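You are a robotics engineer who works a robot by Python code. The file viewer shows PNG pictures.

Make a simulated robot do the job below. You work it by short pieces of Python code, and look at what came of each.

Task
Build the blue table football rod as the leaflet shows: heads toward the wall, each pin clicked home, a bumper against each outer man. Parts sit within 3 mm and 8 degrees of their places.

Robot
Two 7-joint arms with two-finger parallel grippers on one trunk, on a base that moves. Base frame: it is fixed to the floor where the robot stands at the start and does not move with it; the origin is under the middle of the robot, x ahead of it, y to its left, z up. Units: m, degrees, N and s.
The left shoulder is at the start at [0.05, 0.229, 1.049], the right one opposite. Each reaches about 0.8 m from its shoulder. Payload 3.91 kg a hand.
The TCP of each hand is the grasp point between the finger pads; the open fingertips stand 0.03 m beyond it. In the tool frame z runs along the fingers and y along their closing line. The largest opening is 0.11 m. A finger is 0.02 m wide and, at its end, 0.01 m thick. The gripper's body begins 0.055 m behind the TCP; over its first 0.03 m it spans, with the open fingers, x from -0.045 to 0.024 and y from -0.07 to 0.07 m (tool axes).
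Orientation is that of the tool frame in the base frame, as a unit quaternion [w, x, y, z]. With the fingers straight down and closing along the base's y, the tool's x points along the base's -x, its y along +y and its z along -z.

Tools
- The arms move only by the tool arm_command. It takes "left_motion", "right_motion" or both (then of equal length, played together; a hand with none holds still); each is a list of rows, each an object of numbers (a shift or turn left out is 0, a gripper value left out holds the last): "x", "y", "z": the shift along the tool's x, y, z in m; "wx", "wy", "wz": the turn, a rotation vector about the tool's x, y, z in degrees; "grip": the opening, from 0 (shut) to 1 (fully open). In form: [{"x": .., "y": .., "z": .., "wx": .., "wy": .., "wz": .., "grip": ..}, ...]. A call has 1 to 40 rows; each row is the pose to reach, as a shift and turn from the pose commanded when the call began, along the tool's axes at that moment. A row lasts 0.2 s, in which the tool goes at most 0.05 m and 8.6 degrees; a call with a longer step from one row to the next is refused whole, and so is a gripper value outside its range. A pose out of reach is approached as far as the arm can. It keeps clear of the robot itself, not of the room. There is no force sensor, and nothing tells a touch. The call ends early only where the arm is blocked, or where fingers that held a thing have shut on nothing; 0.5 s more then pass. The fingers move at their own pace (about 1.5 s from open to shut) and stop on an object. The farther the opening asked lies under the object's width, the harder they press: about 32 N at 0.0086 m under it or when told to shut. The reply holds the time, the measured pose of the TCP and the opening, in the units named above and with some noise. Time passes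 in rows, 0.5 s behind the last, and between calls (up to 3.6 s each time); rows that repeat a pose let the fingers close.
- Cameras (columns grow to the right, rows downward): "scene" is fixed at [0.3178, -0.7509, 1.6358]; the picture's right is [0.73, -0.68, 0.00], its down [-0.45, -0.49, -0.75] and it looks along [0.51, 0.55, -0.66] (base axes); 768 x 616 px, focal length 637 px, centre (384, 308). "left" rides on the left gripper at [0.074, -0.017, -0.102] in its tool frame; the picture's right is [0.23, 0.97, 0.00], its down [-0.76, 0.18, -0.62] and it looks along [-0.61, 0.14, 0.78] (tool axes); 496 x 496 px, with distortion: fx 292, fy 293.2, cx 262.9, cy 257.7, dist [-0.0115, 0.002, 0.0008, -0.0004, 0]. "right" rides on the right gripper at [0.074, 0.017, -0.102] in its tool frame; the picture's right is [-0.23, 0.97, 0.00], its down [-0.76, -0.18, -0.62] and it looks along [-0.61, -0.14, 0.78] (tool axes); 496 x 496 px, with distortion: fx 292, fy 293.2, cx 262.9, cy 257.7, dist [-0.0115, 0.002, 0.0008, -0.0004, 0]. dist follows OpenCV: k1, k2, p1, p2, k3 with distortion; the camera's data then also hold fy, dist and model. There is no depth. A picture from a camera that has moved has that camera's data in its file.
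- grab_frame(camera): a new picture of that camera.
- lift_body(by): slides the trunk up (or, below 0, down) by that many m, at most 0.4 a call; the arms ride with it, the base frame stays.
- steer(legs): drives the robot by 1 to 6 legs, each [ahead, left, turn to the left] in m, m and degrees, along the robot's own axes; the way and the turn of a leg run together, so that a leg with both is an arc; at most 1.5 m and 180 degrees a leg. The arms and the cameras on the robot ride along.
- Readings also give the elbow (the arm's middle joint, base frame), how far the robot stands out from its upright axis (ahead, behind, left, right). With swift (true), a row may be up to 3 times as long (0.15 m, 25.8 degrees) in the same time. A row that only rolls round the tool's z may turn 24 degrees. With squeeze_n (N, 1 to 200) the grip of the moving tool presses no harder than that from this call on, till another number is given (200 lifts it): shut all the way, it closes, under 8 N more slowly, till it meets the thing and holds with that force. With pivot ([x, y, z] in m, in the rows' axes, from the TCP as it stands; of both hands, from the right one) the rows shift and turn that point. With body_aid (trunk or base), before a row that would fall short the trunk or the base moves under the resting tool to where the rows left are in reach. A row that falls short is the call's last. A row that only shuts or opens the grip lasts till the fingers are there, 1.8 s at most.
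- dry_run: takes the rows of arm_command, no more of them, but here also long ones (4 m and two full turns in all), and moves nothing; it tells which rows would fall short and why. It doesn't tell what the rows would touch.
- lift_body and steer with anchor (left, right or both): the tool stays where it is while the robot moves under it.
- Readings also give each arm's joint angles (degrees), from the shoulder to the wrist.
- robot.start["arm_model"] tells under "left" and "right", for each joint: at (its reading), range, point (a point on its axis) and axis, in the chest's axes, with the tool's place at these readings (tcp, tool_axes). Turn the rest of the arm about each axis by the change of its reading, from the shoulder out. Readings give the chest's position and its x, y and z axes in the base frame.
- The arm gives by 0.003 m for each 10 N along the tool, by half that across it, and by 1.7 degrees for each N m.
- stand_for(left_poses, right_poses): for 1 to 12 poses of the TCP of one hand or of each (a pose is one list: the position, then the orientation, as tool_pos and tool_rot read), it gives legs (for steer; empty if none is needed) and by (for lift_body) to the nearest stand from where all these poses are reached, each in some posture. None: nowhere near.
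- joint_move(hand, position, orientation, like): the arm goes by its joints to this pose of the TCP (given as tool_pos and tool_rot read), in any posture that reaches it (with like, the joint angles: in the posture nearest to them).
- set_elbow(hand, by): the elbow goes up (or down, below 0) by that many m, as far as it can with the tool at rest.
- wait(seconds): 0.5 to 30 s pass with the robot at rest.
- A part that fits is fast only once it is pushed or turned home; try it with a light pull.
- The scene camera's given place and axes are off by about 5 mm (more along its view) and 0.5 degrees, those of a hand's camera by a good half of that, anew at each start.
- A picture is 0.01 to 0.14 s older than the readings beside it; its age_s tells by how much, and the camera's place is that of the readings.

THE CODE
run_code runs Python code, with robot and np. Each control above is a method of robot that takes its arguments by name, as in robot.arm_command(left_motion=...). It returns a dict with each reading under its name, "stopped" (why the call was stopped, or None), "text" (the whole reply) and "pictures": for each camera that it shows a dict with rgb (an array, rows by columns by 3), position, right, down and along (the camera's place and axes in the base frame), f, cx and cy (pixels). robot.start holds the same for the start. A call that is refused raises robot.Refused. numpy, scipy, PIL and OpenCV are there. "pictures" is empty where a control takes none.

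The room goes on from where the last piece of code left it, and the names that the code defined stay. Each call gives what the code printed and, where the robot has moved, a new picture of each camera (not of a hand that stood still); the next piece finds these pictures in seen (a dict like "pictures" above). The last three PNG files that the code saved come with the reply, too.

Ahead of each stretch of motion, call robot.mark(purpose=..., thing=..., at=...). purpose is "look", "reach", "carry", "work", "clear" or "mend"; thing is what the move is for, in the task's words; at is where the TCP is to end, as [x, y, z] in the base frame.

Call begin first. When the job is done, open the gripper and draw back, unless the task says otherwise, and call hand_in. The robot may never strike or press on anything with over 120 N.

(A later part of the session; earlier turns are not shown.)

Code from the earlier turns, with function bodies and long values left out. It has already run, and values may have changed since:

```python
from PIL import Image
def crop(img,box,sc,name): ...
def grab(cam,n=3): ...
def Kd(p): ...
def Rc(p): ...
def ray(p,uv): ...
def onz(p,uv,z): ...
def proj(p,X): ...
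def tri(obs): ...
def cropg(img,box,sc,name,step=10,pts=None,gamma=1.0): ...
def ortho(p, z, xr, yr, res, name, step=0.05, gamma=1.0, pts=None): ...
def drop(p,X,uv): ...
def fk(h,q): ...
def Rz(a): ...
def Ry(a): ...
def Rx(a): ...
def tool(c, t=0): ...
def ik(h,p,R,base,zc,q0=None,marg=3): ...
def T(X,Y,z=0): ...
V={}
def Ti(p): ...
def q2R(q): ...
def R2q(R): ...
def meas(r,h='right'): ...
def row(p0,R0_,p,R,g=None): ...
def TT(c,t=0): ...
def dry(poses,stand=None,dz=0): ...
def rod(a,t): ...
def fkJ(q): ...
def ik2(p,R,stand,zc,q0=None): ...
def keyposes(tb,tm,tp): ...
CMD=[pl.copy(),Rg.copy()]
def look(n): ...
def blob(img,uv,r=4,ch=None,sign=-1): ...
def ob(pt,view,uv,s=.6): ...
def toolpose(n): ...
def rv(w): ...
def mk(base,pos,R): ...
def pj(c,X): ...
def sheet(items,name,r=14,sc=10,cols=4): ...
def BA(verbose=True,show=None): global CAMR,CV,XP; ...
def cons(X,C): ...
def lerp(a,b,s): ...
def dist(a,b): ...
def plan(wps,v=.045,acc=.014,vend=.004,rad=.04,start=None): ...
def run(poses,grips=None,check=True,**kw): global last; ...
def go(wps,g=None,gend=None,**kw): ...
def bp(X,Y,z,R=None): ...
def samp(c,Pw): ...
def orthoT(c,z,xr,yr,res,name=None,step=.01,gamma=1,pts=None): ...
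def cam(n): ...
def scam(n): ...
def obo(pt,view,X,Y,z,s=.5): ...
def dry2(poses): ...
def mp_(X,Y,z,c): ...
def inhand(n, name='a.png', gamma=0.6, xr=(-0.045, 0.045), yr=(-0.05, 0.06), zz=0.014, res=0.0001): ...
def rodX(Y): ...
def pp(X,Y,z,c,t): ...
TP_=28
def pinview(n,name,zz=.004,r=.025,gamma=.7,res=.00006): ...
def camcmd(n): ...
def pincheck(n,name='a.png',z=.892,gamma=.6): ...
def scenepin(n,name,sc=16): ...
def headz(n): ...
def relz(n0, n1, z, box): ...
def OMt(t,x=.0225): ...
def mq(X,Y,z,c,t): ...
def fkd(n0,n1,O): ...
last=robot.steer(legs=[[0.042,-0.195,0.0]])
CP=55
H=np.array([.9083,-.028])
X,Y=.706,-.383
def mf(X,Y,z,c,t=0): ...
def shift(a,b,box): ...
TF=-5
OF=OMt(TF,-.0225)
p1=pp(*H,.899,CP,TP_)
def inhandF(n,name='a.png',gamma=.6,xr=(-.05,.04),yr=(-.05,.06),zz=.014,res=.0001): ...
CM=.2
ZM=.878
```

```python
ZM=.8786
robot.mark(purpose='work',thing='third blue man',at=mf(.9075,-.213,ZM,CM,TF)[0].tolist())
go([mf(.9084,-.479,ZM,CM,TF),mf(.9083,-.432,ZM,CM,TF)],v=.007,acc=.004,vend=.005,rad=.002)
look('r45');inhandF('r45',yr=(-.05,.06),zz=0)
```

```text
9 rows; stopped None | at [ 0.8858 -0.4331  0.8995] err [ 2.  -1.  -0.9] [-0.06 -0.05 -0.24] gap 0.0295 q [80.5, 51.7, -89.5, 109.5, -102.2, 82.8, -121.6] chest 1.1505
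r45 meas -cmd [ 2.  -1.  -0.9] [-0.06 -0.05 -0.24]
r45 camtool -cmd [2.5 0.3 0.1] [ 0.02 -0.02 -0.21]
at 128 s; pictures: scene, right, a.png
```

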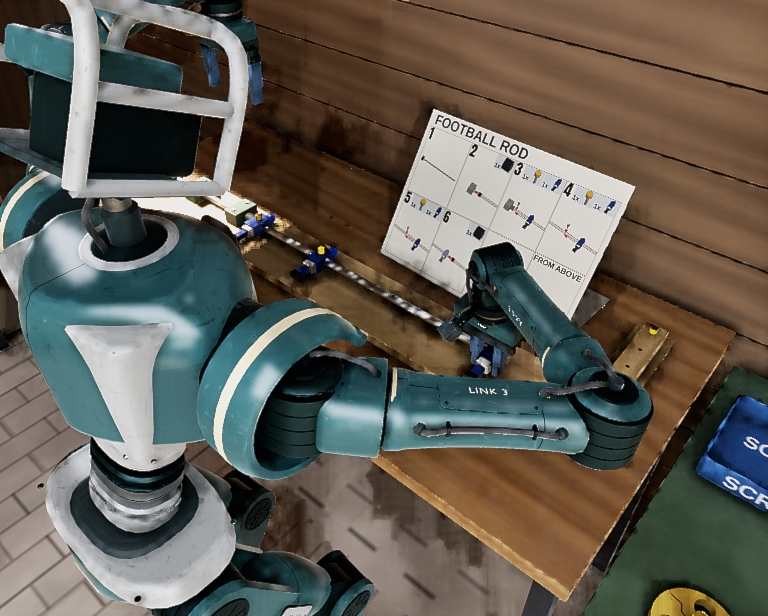

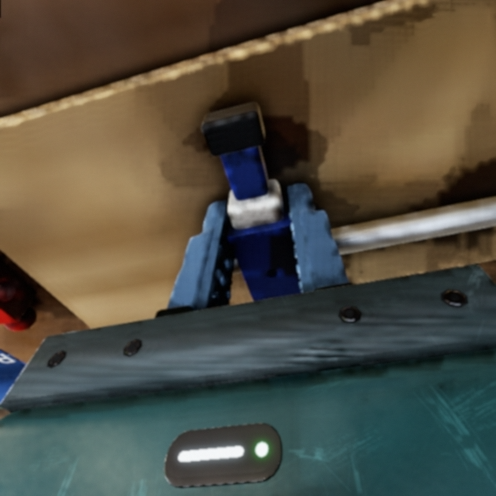

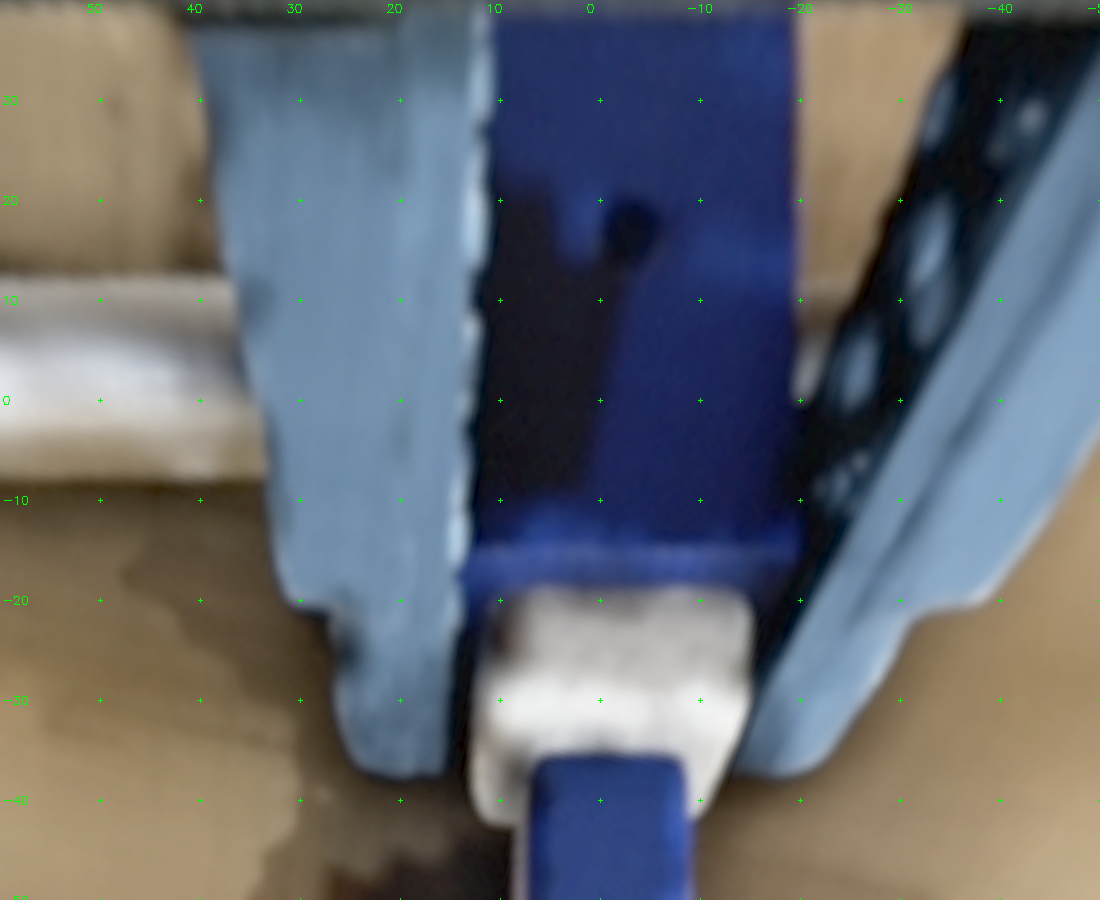

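```python
ZM=.8783
go([mf(.9086,-.257,ZM,CM+.2,TF)],v=.02,acc=.006,vend=.003)
look('r46');V['r46']['rgb']=grab('right',8)['rgb']
inhandF('r46',yr=(-.03,.08),gamma=.5);inhandF('r46','b.png',yr=(-.03,.08),xr=(-.02,.02),zz=.0075,gamma=.6)
```

```text
13 rows; stopped None | at [ 0.8851 -0.2592  0.9015] err [ 1.  -2.1  1.4] [0.04 0.17 0.13] gap 0.0295 q [81.3, 22.8, -90.4, 99.1, -103.2, 86.4, -103.7] chest 1.1502
r46 meas -cmd [ 1.  -2.1  1.4] [0.04 0.17 0.13]
r46 camtool -cmd [ 1.4 -0.5  0.8] [0.03 0.13 0.14]
at 131 s; pictures: scene, right, a.png, b.png
```

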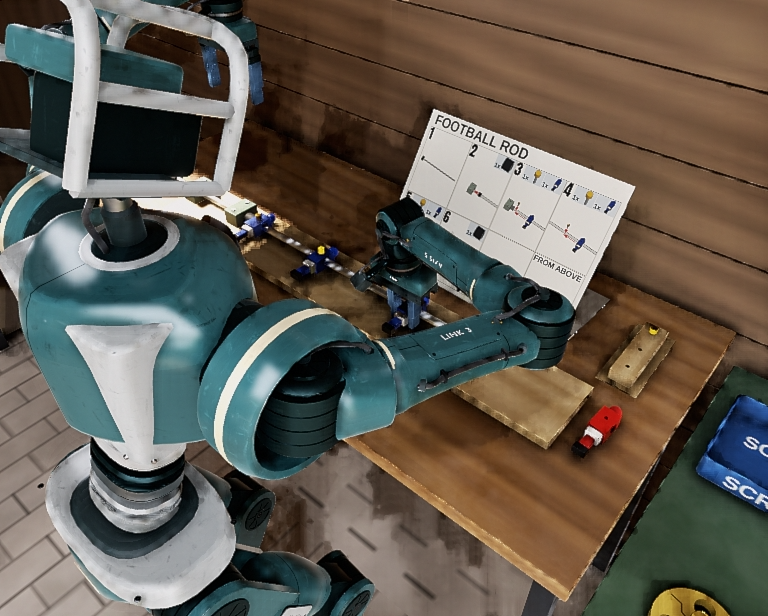

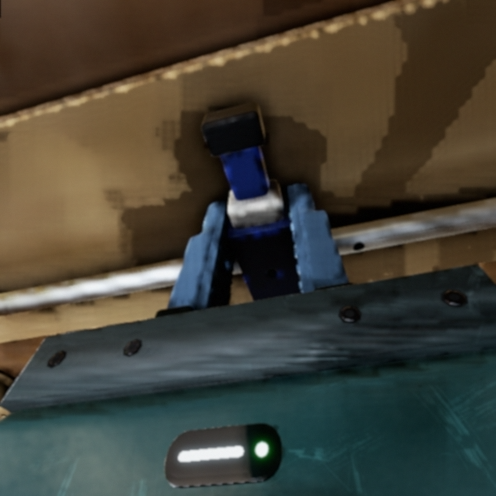

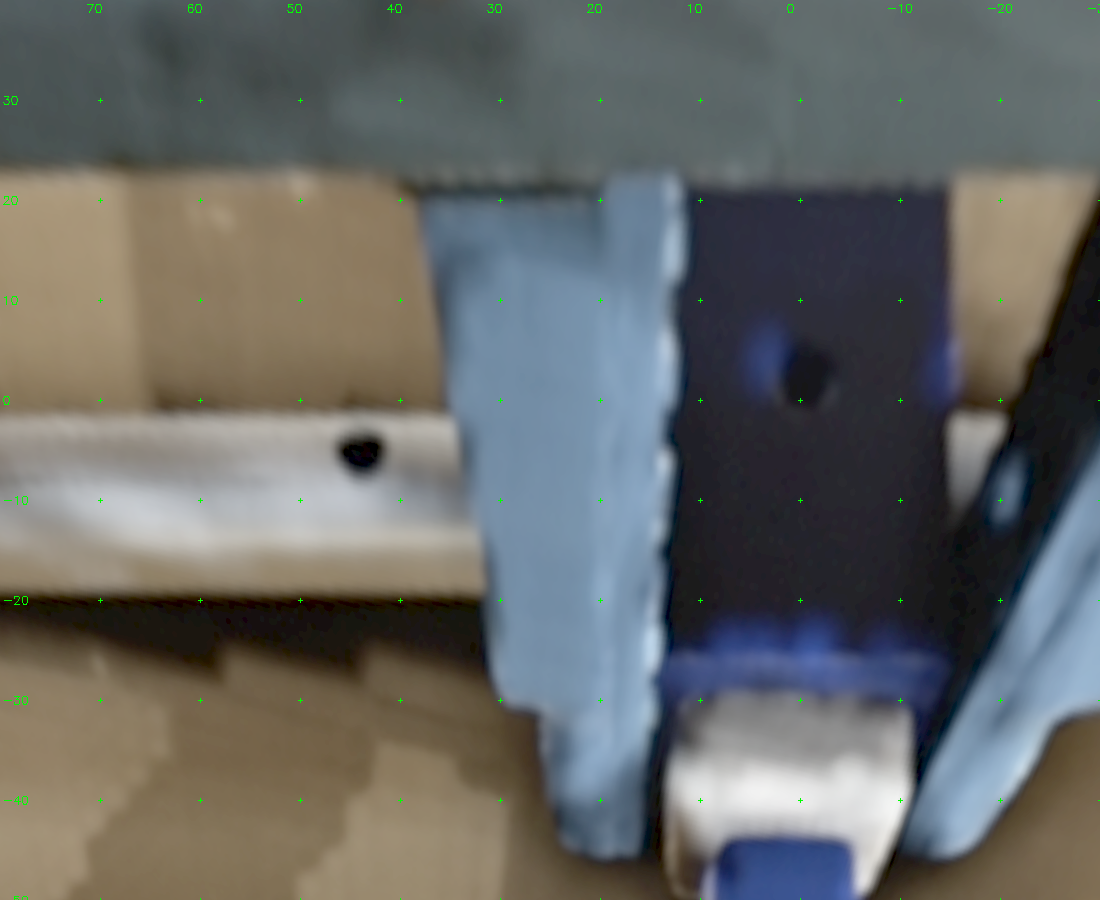

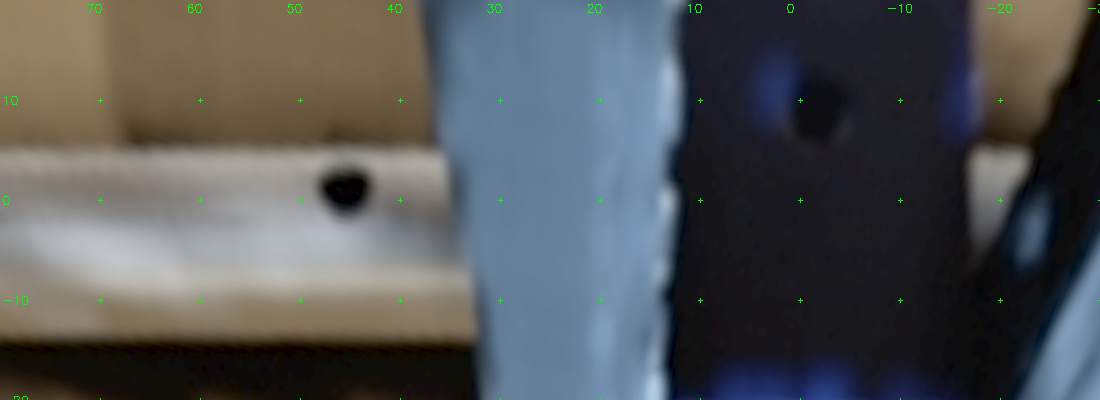

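```python
go([mf(.9086,-.2113,ZM+.0003,CM+.2,TF)],v=.012,acc=.005,vend=.002)
look('r47');print(fkd('r46','r47',OF))
V['l47']=grab('left',4)
tl=[orthoT(camcmd(n),.8635,(.78,.94),(-.34,-.06),.0003,gamma=.5,step=.02) for n in('r46','r47')];Image.fromarray(np.vstack(tl)).save('a.png')
```

```text
7 rows; stopped None | at [ 0.8841 -0.2125  0.9001] err [ 0.  -1.  -0.3] [0.15 0.05 0.14] gap 0.0295 q [81.3, 14.5, -90.5, 93.3, -103.5, 86.7, -101.4] chest 1.1503
r47 meas -cmd [ 0.  -1.  -0.3] [0.15 0.05 0.14]
r47 camtool -cmd [-0.5  0.6 -0.6] [0.2  0.1  0.24]
[-0.2 47.7 -0.2]
at 133 s; pictures: scene, right, a.png
```

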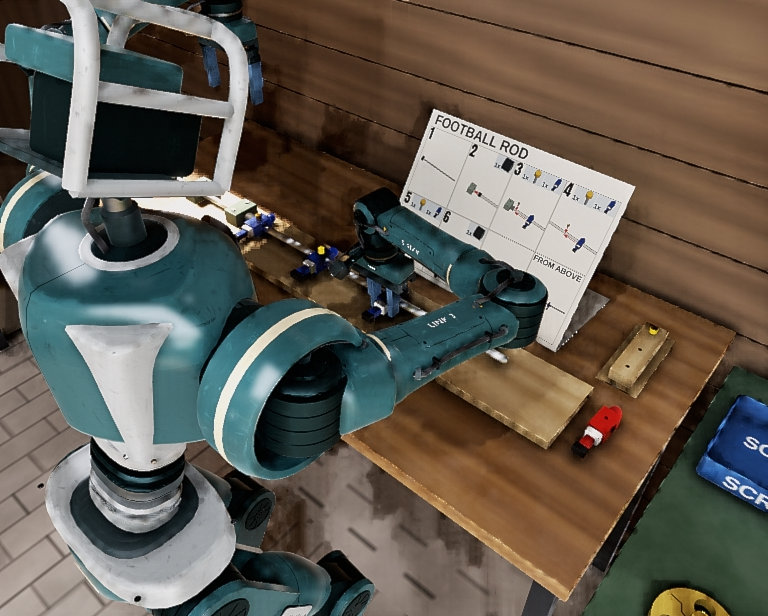

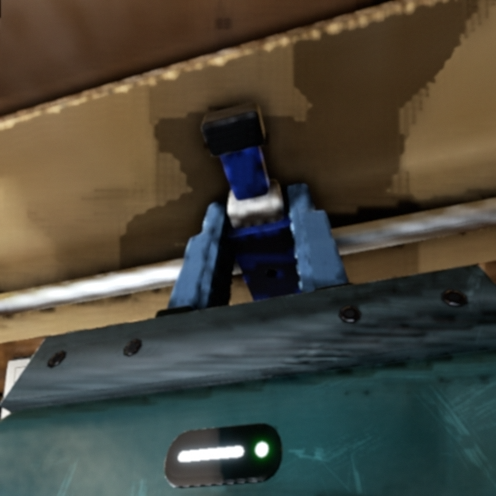

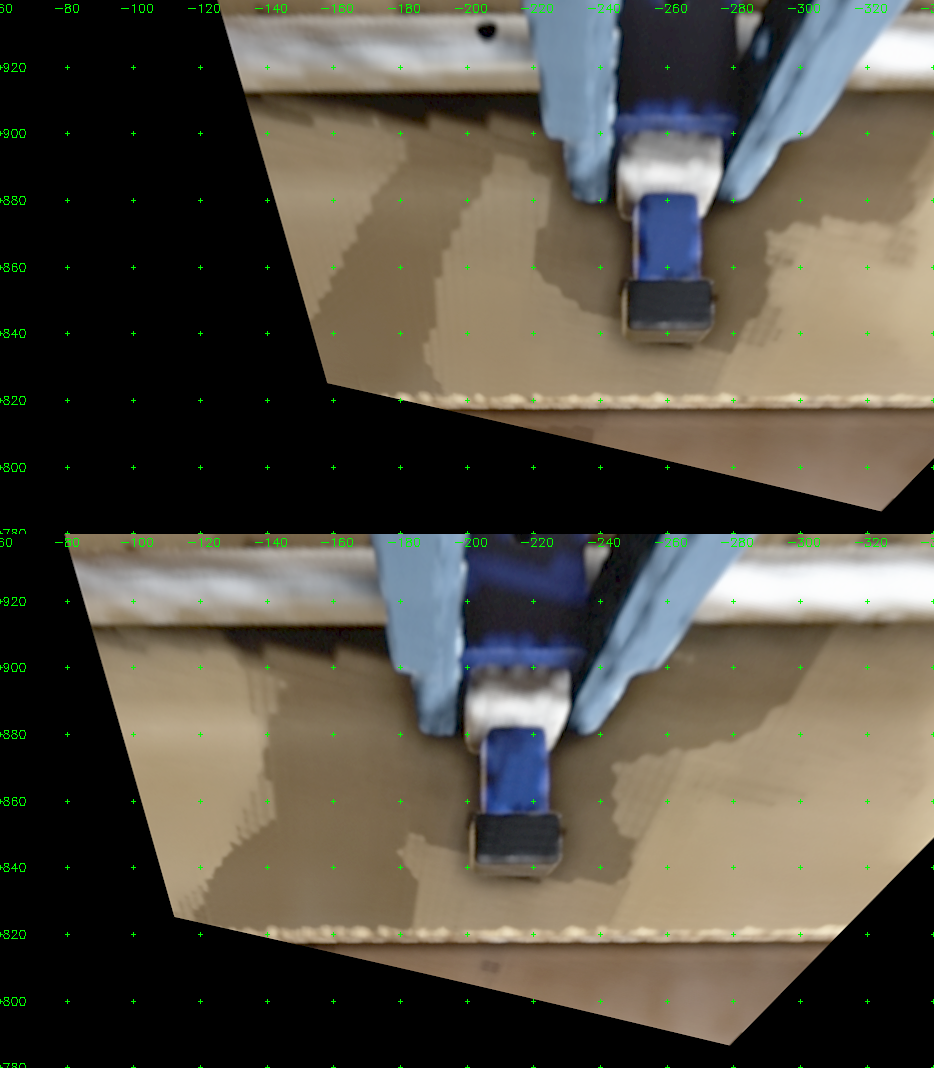

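```python
V['s47']=grab('scene',10)
tl=[orthoT(scam('s47'),.888,(.82,.93),(y-.04,y+.04),.00016,gamma=.55,step=.005,pts=[(x,y+d) for x in np.arange(.83,.93,.002) for d in(-.015,0,.015)]) for y in(-.0283,-.2132)];Image.fromarray(np.hstack([t[:,:499] for t in tl])).save('a.png')
b=last['robot x, y, heading']
for n in('r44','r45','r46','r47'):
    a,R_,_,_=fkJ(np.array(V[n]['q']));w=Rz(6.5)@a+[b[0],b[1],1.15];print(n,(Ti(w-V[n]['cmd'][0])*1e3).round(1),(Ti(toolpose(n)[0]-V[n]['cmd'][0])*1e3).round(1))
```

```text
r44 [-0.6 -0.9 -0.5] [ 0.8  0.5 -0.2]
r45 [ 0.7 -1.1 -0.4] [ 2.3 -0.4 -0.4]
r46 [-0.2 -3.   0.4] [ 1.2 -1.3  1.1]
r47 [-0.3 -1.2 -0.3] [-0.2 -0.2 -0.4]
at 133 s; pictures: a.png
```

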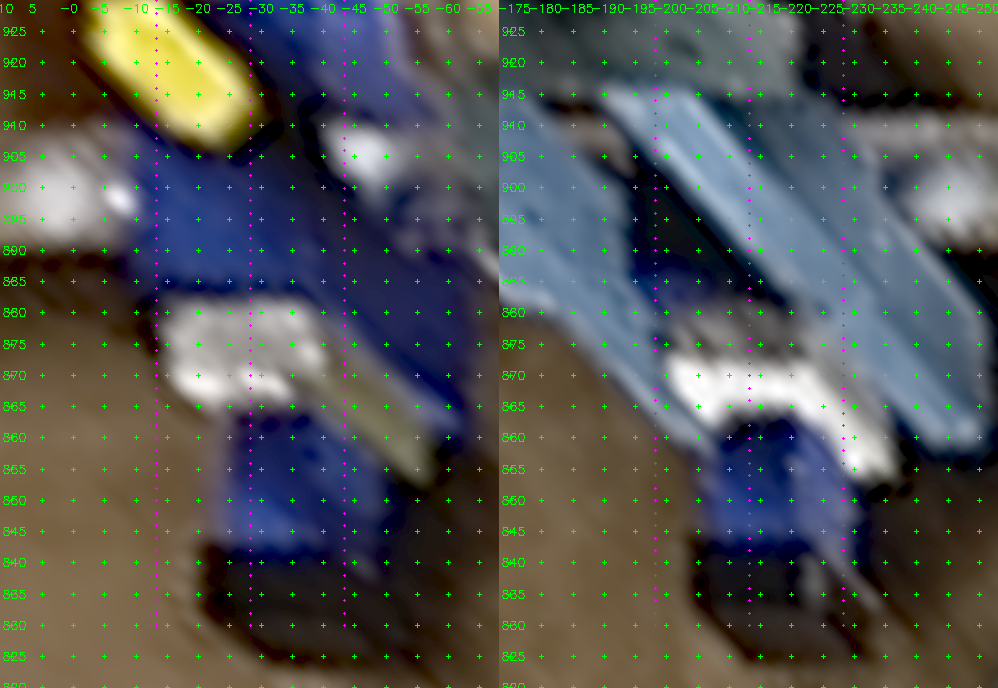

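```python
p1=mf(.9086,-.2126,ZM+.0003,CM+.1,TF)
robot.mark(purpose='clear',thing='third blue man',at=(p1[0]+[0,0,.05]).tolist())
run([p1,p1,p1],{2:.044/.11})
look('r48');print(fkd('r46','r48',OF));inhandF('r48','b.png',yr=(-.04,.04),gamma=.5)
robot.mark(purpose='reach',thing='third pin',at=pp(1.135,-.609,.881,0,TP_)[0].tolist())
go([mf(.9086,-.214,.935,0,TF),pp(.88,-.42,.945,85,14),pp(.935,-.61,.94,8,TP_),pp(1.131,-.6093,.912,0,TP_)],rad=.05)
look('r49')
orthoT(camcmd('r49'),.882,(1.08,1.17),(-.65,-.57),.00012,'a.png',gamma=.8,step=.005)
```

```text
3 rows; stopped None | at [ 0.8851 -0.2123  0.9014] err [1.  0.4 1. ] [ 0.25 -0.07  0.24] gap 0.0443 q [81.3, 14.6, -90.4, 93.1, -103.3, 86.7, -101.7] chest 1.1503
r48 meas -cmd [1.  0.4 1. ] [ 0.25 -0.07  0.24]
r48 camtool -cmd [1.3 2.  0.1] [0.21 0.09 0.3 ]
[ 0.7 46.9 -0. ]
Traceback (most recent call last):
  File "code73", line 6, in <module>
    go([mf(.9086,-.214,.935,0,TF),pp(.88,-.42,.945,85,14),pp(.935,-.61,.94,8,TP_),pp(1.131,-.6093,.912,0,TP_)],rad=.05)
    ~~^^^^^^^^^^^^^^^^^^^^^^^^^^^^^^^^^^^^^^^^^^^^^^^^^^^^^^^^^^^^^^^^^^^^^^^^^^^^^^^^^^^^^^^^^^^^^^^^^^^^^^^^^^^^^^^^^
  File "code17", line 37, in go
    run(ps,gr,**ak)
    ~~~^^^^^^^^^^^^
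  File "code17", line 26, in run
    if 'short' in t and 'would fall short' in t: raise RuntimeError(t)
                                                 ^^^^^^^^^^^^^^^^^^^^^
RuntimeError: right hand would fall short: row 31 (row 31: the arm is stretched; short by 0.011 m and 257.0 degrees; another posture of the arm reaches the last pose; with body_aid the robot looks for a place from which the rows are in reach)
at 134 s; pictures: scene, right, b.png
```

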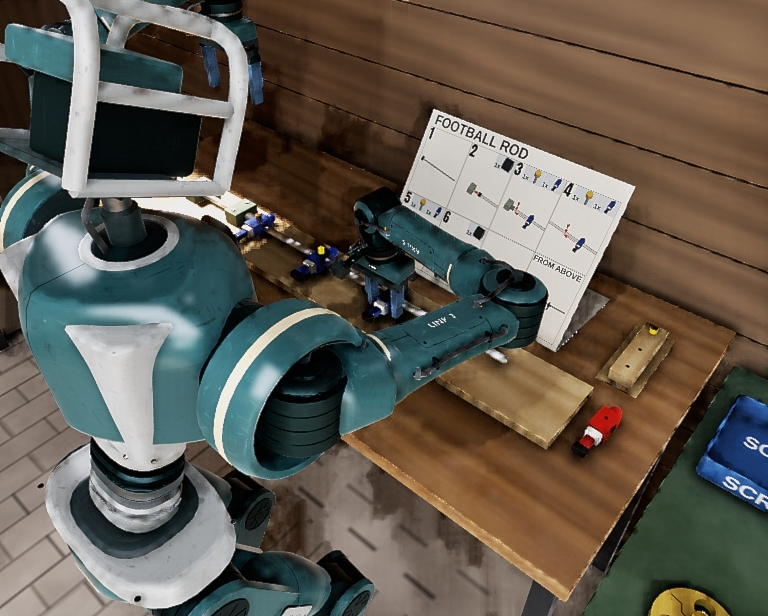

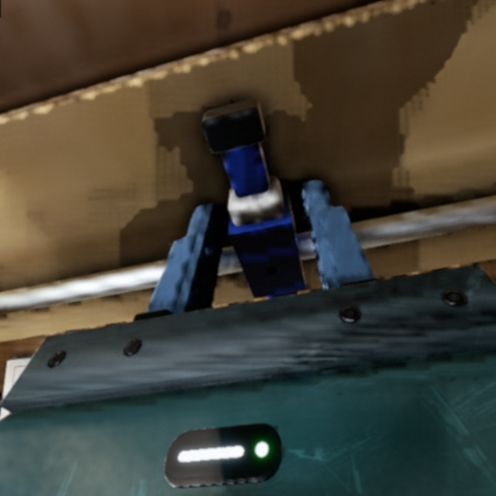

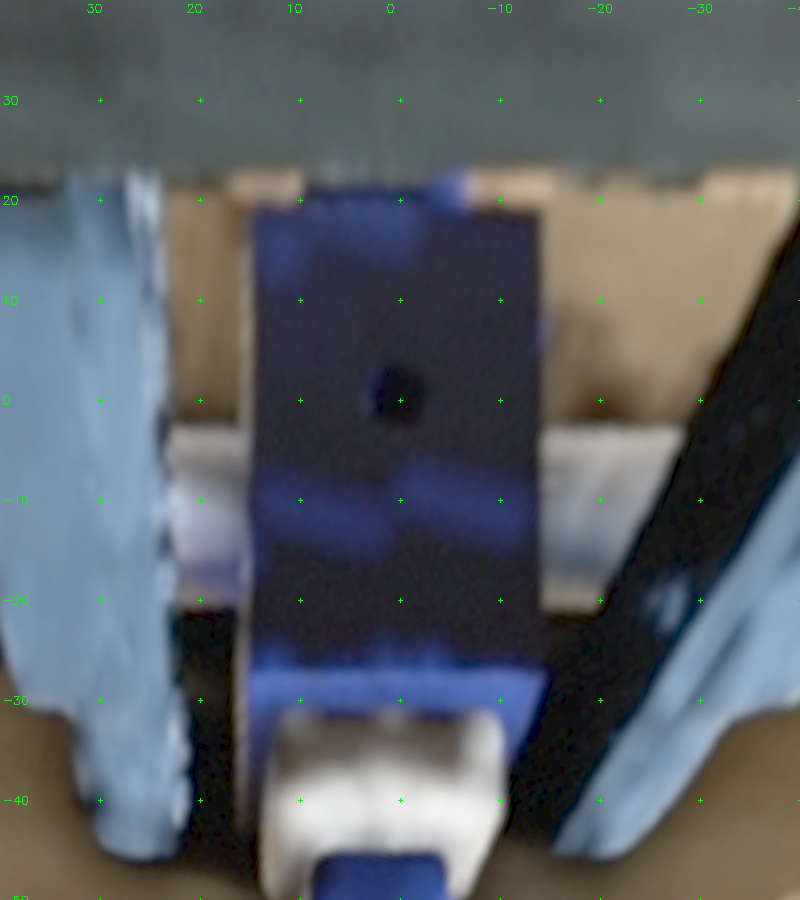

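```python
for nm,box in dict(mark=(208,8,240,36),leaf=(2,350,30,395),foot=(200,100,268,150),shorts=(226,178,285,225)).items():
    try:print(nm,shift('r47','r48',box))
    except Exception as e:print(nm,'fail')
C3=8
go([mf(.9086,-.214,.935,0,TF),pp(.88,-.42,.945,88,14),pp(.935,-.61,.94,14,TP_),pp(1.131,-.6098,.912,C3,TP_)],rad=.05)
look('r49')
orthoT(camcmd('r49'),.882,(1.08,1.17),(-.65,-.57),.00012,'a.png',gamma=.8,step=.005)
V['s49']=grab('scene',10)
tl=[orthoT(scam('s49'),.892,(.82,.95),(y-.04,y+.04),.00016,gamma=.55,step=.005,pts=[(x,y+d) for x in np.arange(.83,.93,.002) for d in(-.015,0,.015)]) for y in(-.0283,-.2132)];Image.fromarray(np.hstack([t[:,:499] for t in tl])).save('b.png')
```

```text
mark (0.897, array([ 0.28, -4.71]))
leaf (0.988, array([-0.54, -0.34]))
foot (0.918, array([ 0.15, -3.6 ]))
shorts (0.963, array([ 0.42, -2.73]))
31 rows; stopped None | at [ 1.1242 -0.6109  0.9388] err [ 1.4  0.  -0.9] [ 0.21 -0.24  0.15] gap 0.0443 q [78.5, 40.0, -72.5, 46.2, -101.3, 62.9, -3.9] chest 1.1488
r49 meas -cmd [ 1.4  0.  -0.9] [ 0.21 -0.24  0.15]
r49 camtool -cmd [ 0.2 -0.3 -0.9] [ 0.13 -0.29  0.12]
at 140 s; pictures: scene, right, a.png, b.png
```

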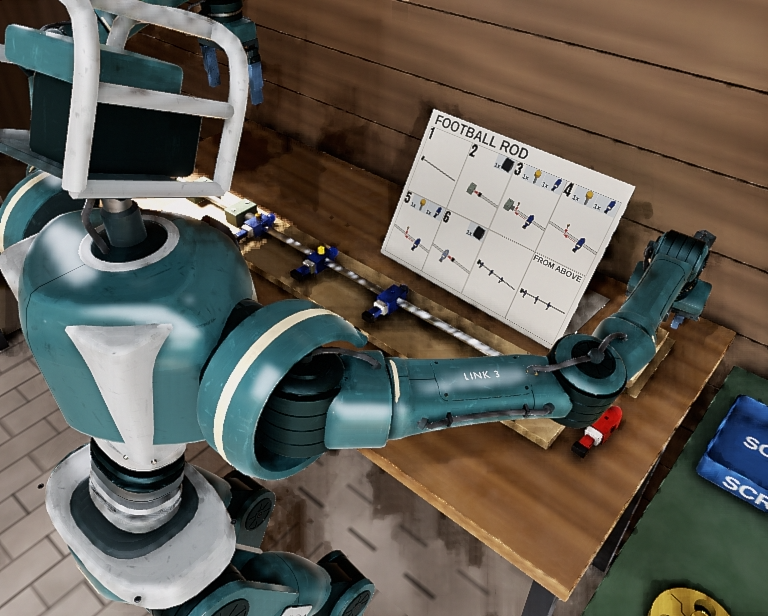

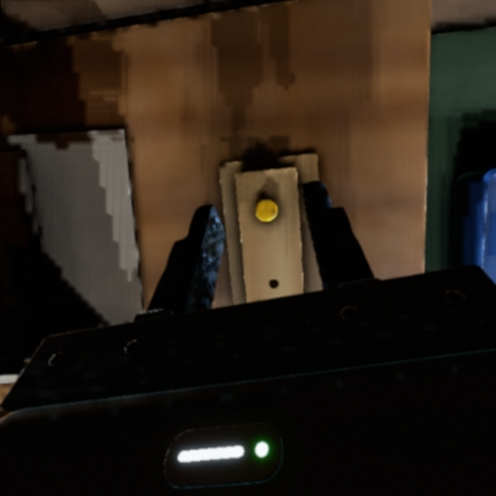

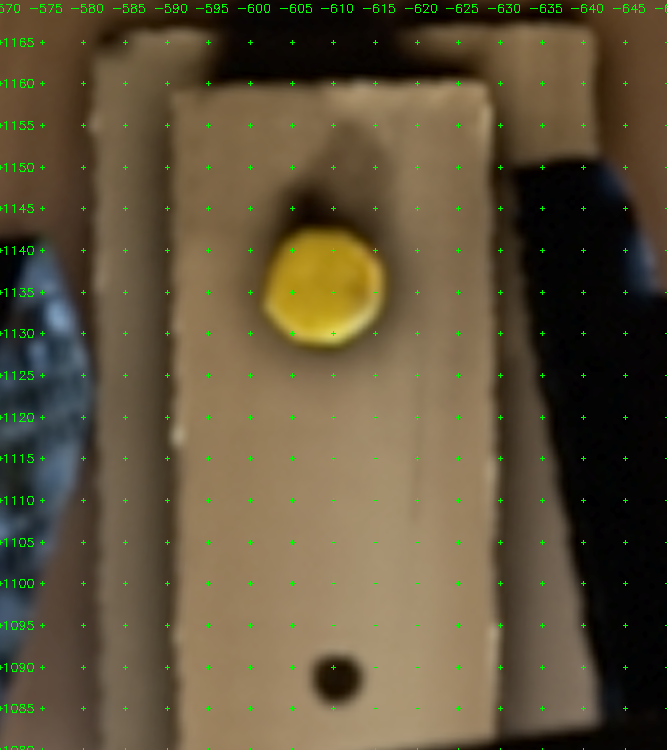

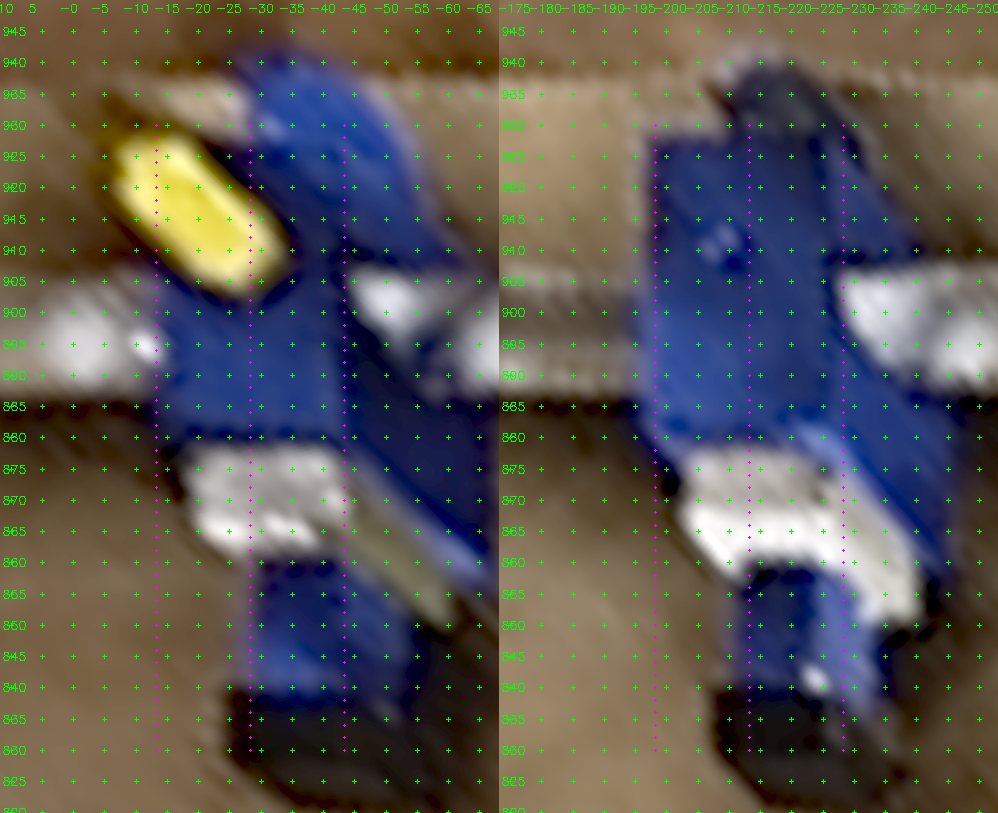

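```python
go([pp(1.1357,-.6088,.897,C3,TP_),pp(1.1357,-.6088,.8813,C3,TP_)],g=.028,gend=0,v=.012,acc=.007,vend=.003,rad=.006)
look('r50');pinview('r50','a.png',gamma=.55)
```

```text
7 rows; stopped None | at [ 1.1275 -0.6098  0.9091] err [-0.1  0.1  0.1] [ 0.21 -0.24  0.15] gap 0.0113 q [76.0, 37.8, -72.5, 42.4, -100.9, 59.6, -5.9] chest 1.1488
r50 meas -cmd [-0.1  0.1  0.1] [ 0.21 -0.24  0.15]
r50 camtool -cmd [ 1.   0.4 -0.3] [ 0.21 -0.28  0.26]
at 142 s; pictures: scene, right, a.png
```

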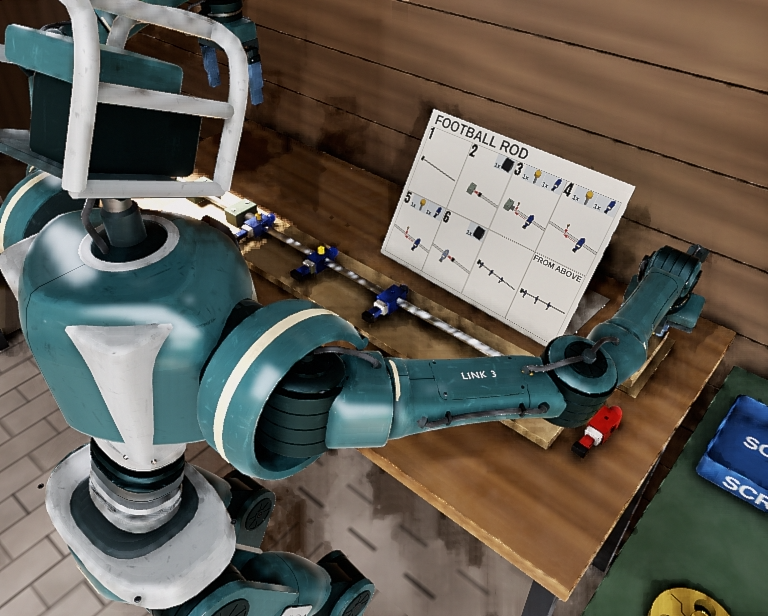

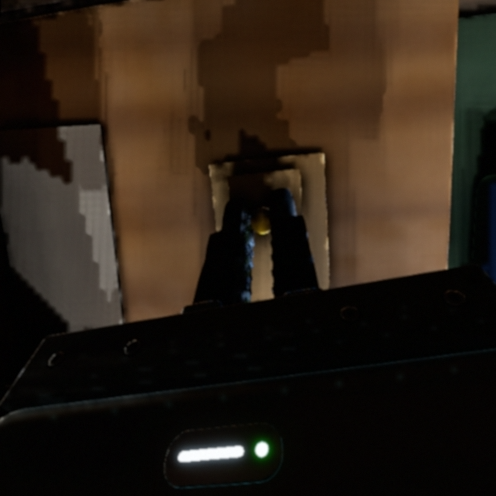

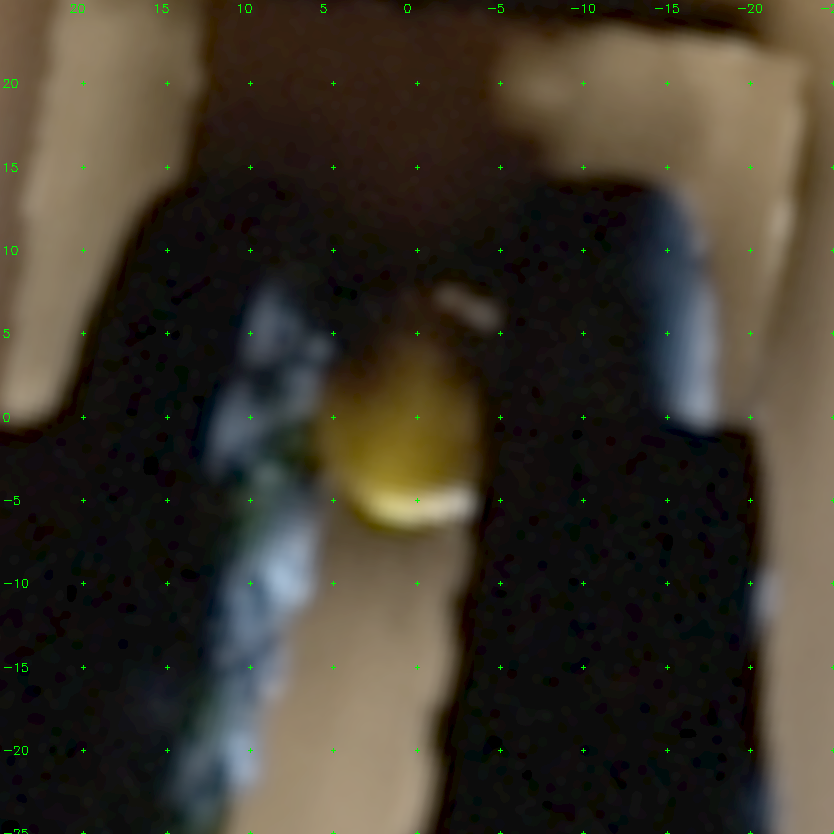

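```python
CP=10;H=np.array([.9088,-.212])
robot.mark(purpose='carry',thing='third pin',at=pp(*H,.926,CP,TP_)[0].tolist())
a=pp(1.1357,-.6088,.915,C3,TP_)
ps=[lerp(tuple(CMD),a,s) for s in(.1,.3,.6,1)]
ps+=plan([pp(1.132,-.609,.945,C3,TP_),pp(.915,-.608,.952,C3,TP_),pp(H[0]-.027,H[1]+.011,.94,CP,TP_)],rad=.06,start=a,acc=.018)
run(ps)
look('r51');V['s51']=grab('scene',6);V['r51']['rgb']=grab('right',10)['rgb']
scenepin('s51','b.png')
tl=[orthoT(camcmd('r51'),.892,(.87,.95),(y-.03,y+.03),.0001,gamma=.55,step=.005,pts=[(x,y+d) for x in np.arange(.88,.93,.004) for d in(-.015,.015)]) for y in(-.0283,-.2132)];Image.fromarray(np.hstack([t[:,:599] for t in tl])).save('c.png')
pinview('r51','a.png',gamma=.5)
```

```text
21 rows; stopped None | at [ 0.873  -0.2026  0.9687] err [-0.7 -0.2  1. ] [ 0.01 -0.07 -0.11] gap 0.0113 q [79.2, 17.0, -82.0, 112.5, -125.8, 94.6, 80.9] chest 1.1484
r51 meas -cmd [-0.7 -0.2  1. ] [ 0.01 -0.07 -0.11]
r51 camtool -cmd [-0.9 -0.6  0.1] [-0.01 -0.09  0.03]
at 147 s; pictures: scene, right, b.png, c.png, a.png
```

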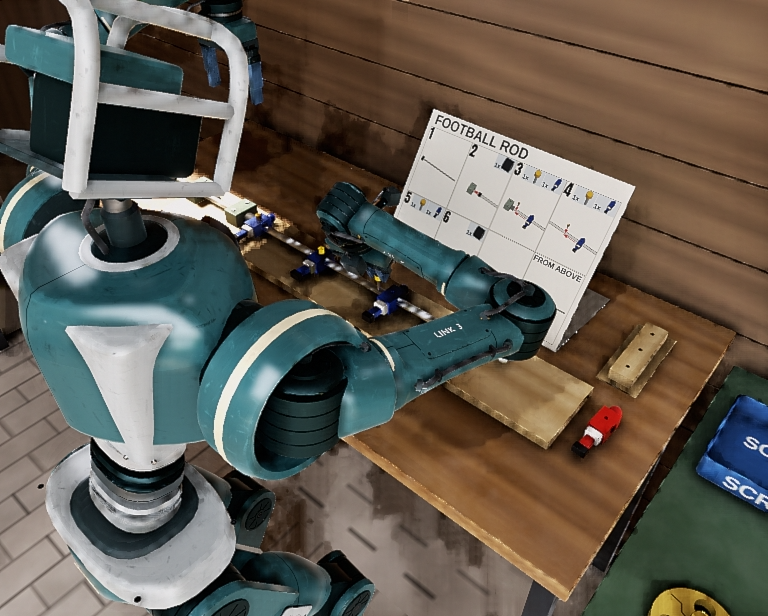

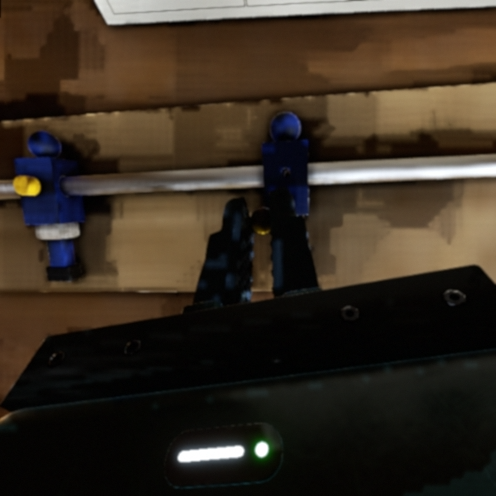

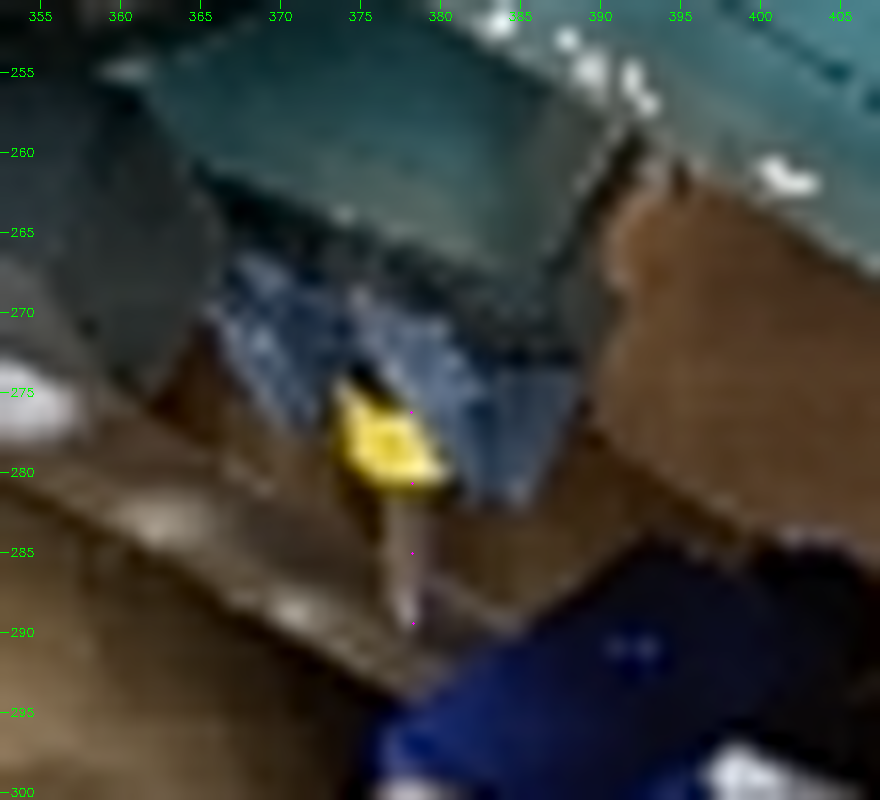

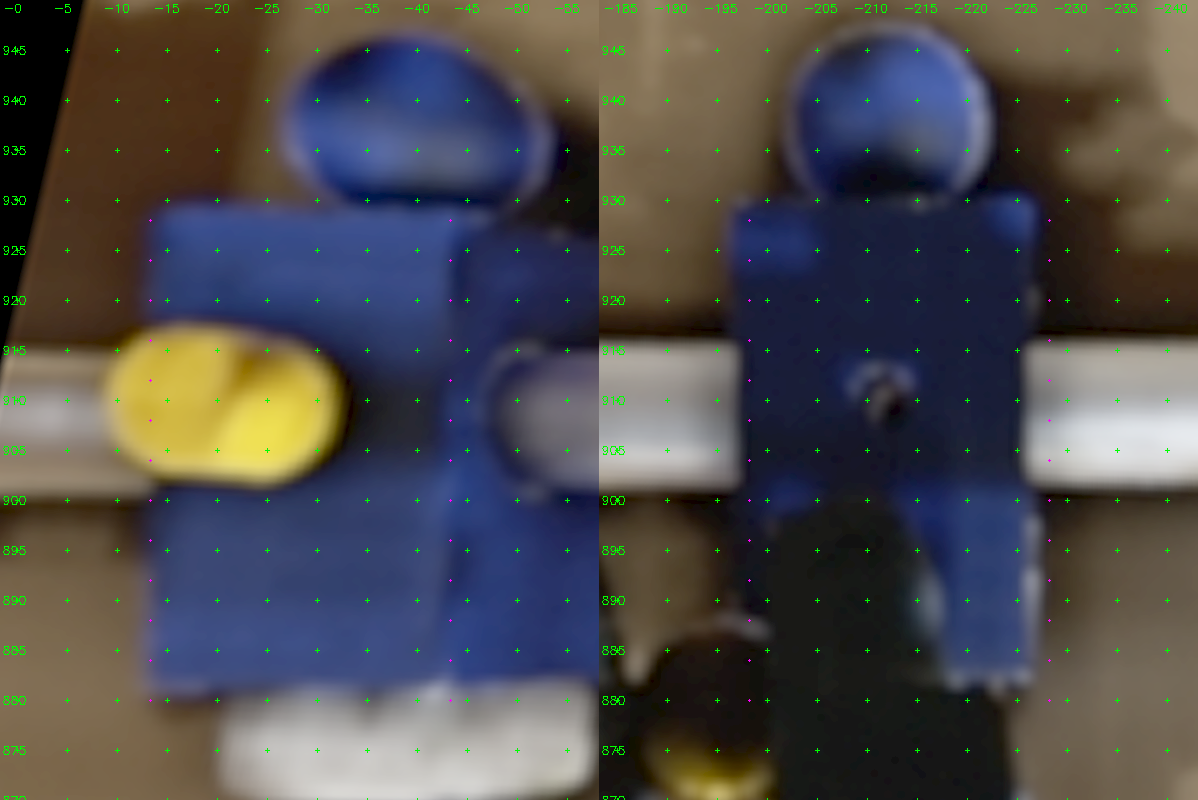

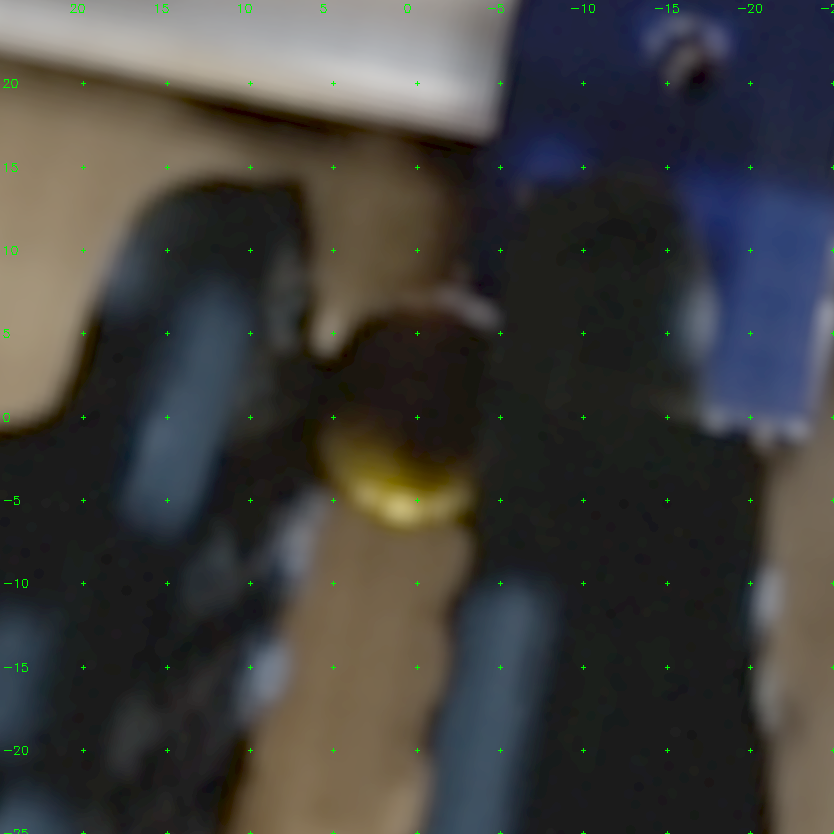

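```python
H=np.array([.910,-.2117])
go([pp(*H,.926,CP,TP_)],v=.012,acc=.007,vend=.003)
look('r52');V['s52']=grab('scene',6);pincheck('r52',gamma=.5);scenepin('s52','b.png')
```

```text
5 rows; stopped None | at [ 0.9029 -0.2124  0.9531] err [ 1.   0.7 -0.6] [-0.02 -0.07  0.  ] gap 0.0113 q [78.2, 18.9, -82.6, 108.0, -127.0, 90.2, 76.1] chest 1.1484
r52 meas -cmd [ 1.   0.7 -0.6] [-0.02 -0.07  0.  ]
r52 camtool -cmd [-0.5  0.5 -0.2] [-0.03 -0.07  0.01]
[ 0.91   -0.2117  0.926 ]
at 148 s; pictures: scene, right, a.png, b.png
```

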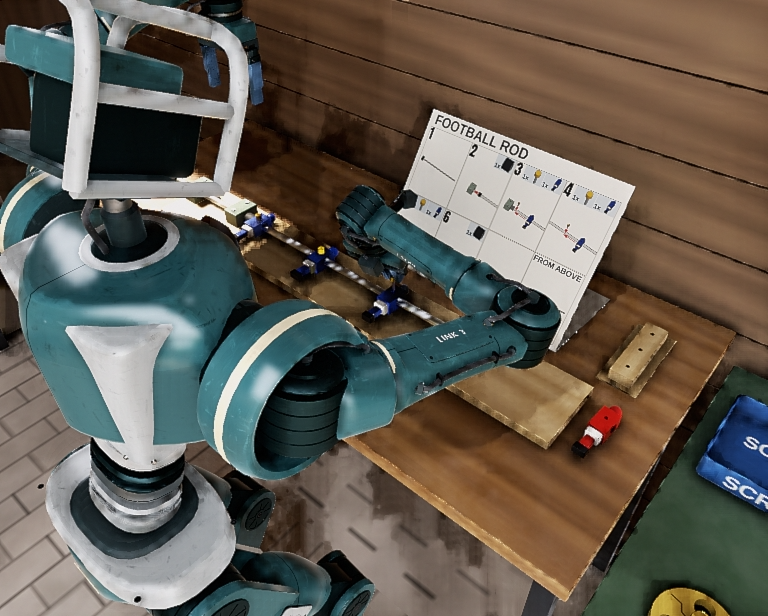

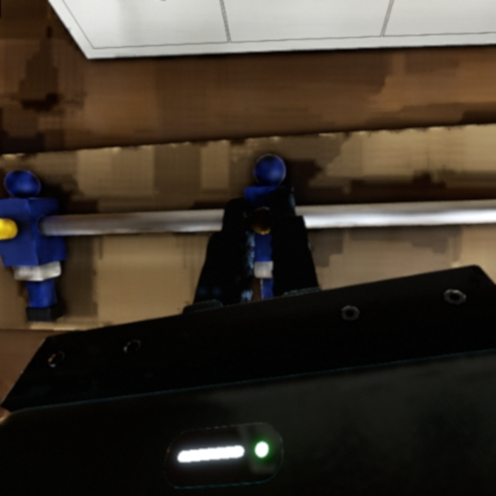

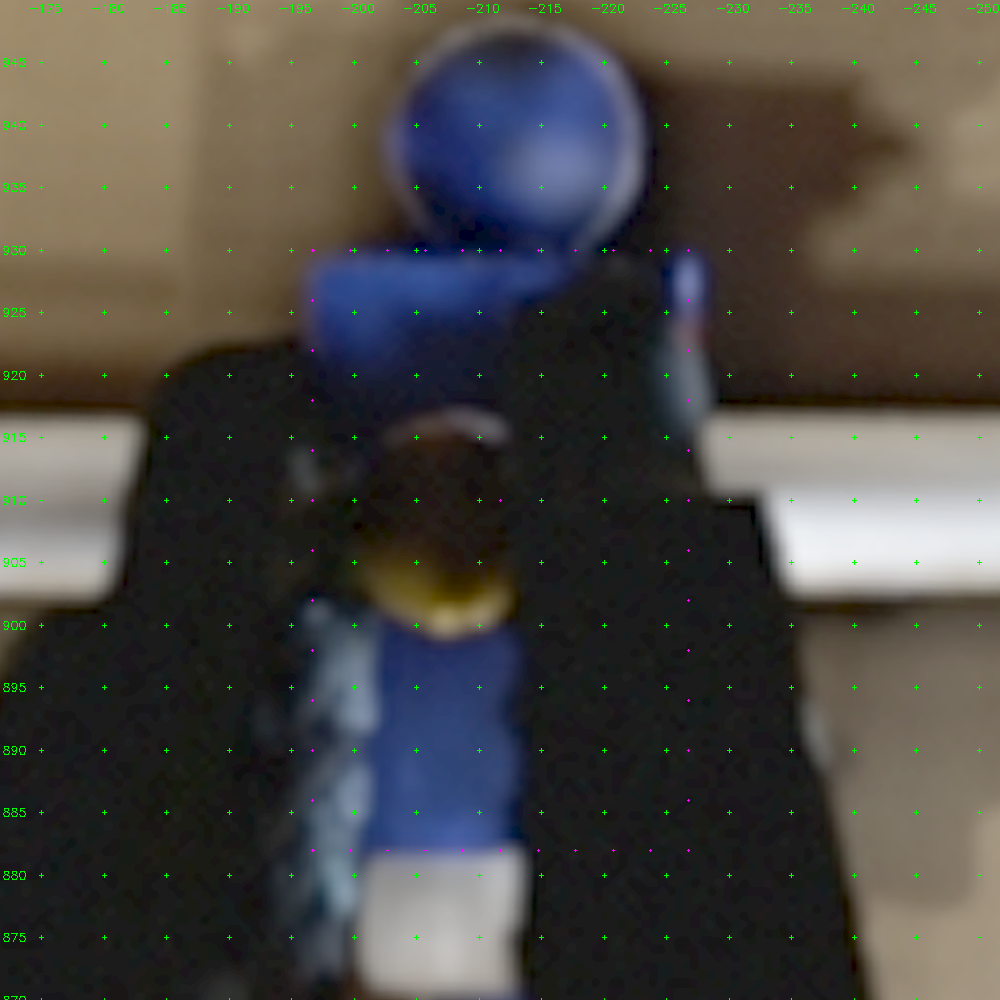

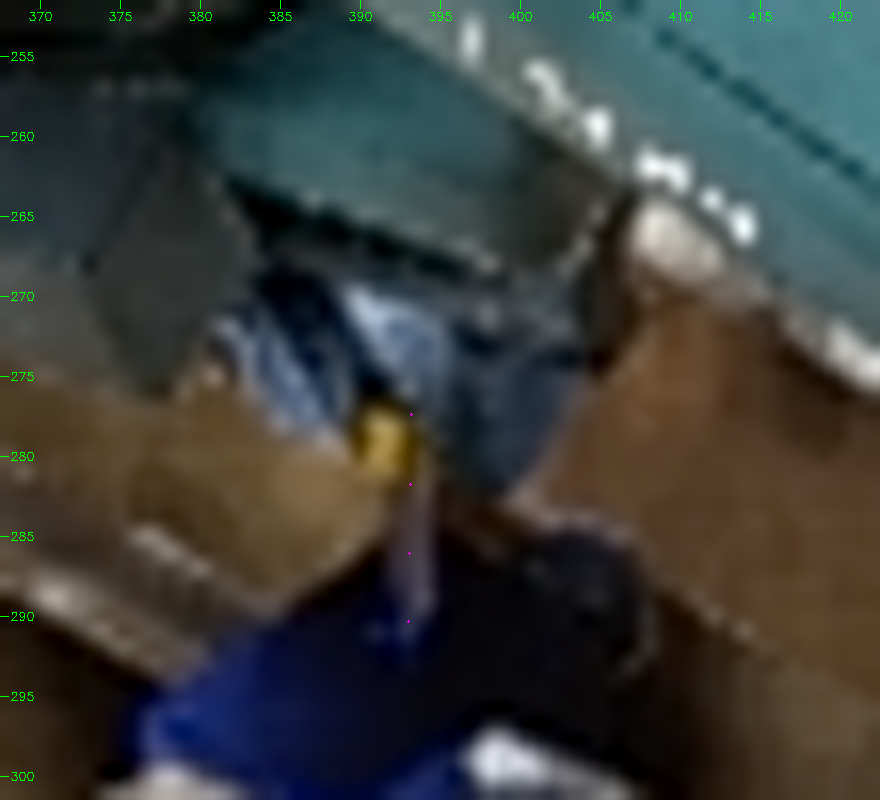

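```python
robot.mark(purpose='work',thing='third pin',at=pp(.9096,-.2136,.898,CP,TP_)[0].tolist())
run([pp(.9098,y,z,CP,TP_) for y,z in((-.212,.924),(-.2121,.921),(-.2122,.918),(-.2129,.9165),(-.2137,.9155),(-.2137,.9138),(-.2137,.9115),(-.2137,.909),(-.2137,.906))])
look('r53');z=headz('r53');print(z);H=np.array([.9096,-.2136])
if z[0]<.9095:
    run([pp(*H,z,CP,TP_) for z in(.903,.900,.897,.894,.891,.889,.8875)])
    look('r54');print(headz('r54'));n='54'
else: n='53'
V['s'+n]=grab('scene',6);pincheck('r'+n,gamma=.5);scenepin('s'+n,'b.png')
```

```text
9 rows; stopped None | at [ 0.9015 -0.2156  0.9347] err [-0.2 -0.4  1. ] [ 0.21 -0.07  0.06] gap 0.0113 q [76.3, 19.5, -84.1, 108.0, -129.2, 88.4, 76.4] chest 1.1484
r53 meas -cmd [-0.2 -0.4  1. ] [ 0.21 -0.07  0.06]
r53 camtool -cmd [-0.9  0.6  1.6] [ 0.3  -0.14  0.17]
(np.float64(0.9073), np.float64(0.9086))
7 rows; stopped None | at [ 0.9012 -0.2161  0.9259] err [-0.2 -1.1 10.7] [ 0.22 -0.65  0.06] gap 0.0113 q [75.2, 19.5, -84.9, 107.8, -131.0, 87.5, 76.7] chest 1.1489
r54 meas -cmd [-0.2 -1.1 10.7] [ 0.22 -0.65  0.06]
r54 camtool -cmd [-1.2 -1.  10.3] [ 0.09 -0.56  0.15]
(np.float64(0.8981), np.float64(0.8987))
[ 0.9096 -0.2136  0.8875]
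at 152 s; pictures: scene, right, a.png, b.png
```

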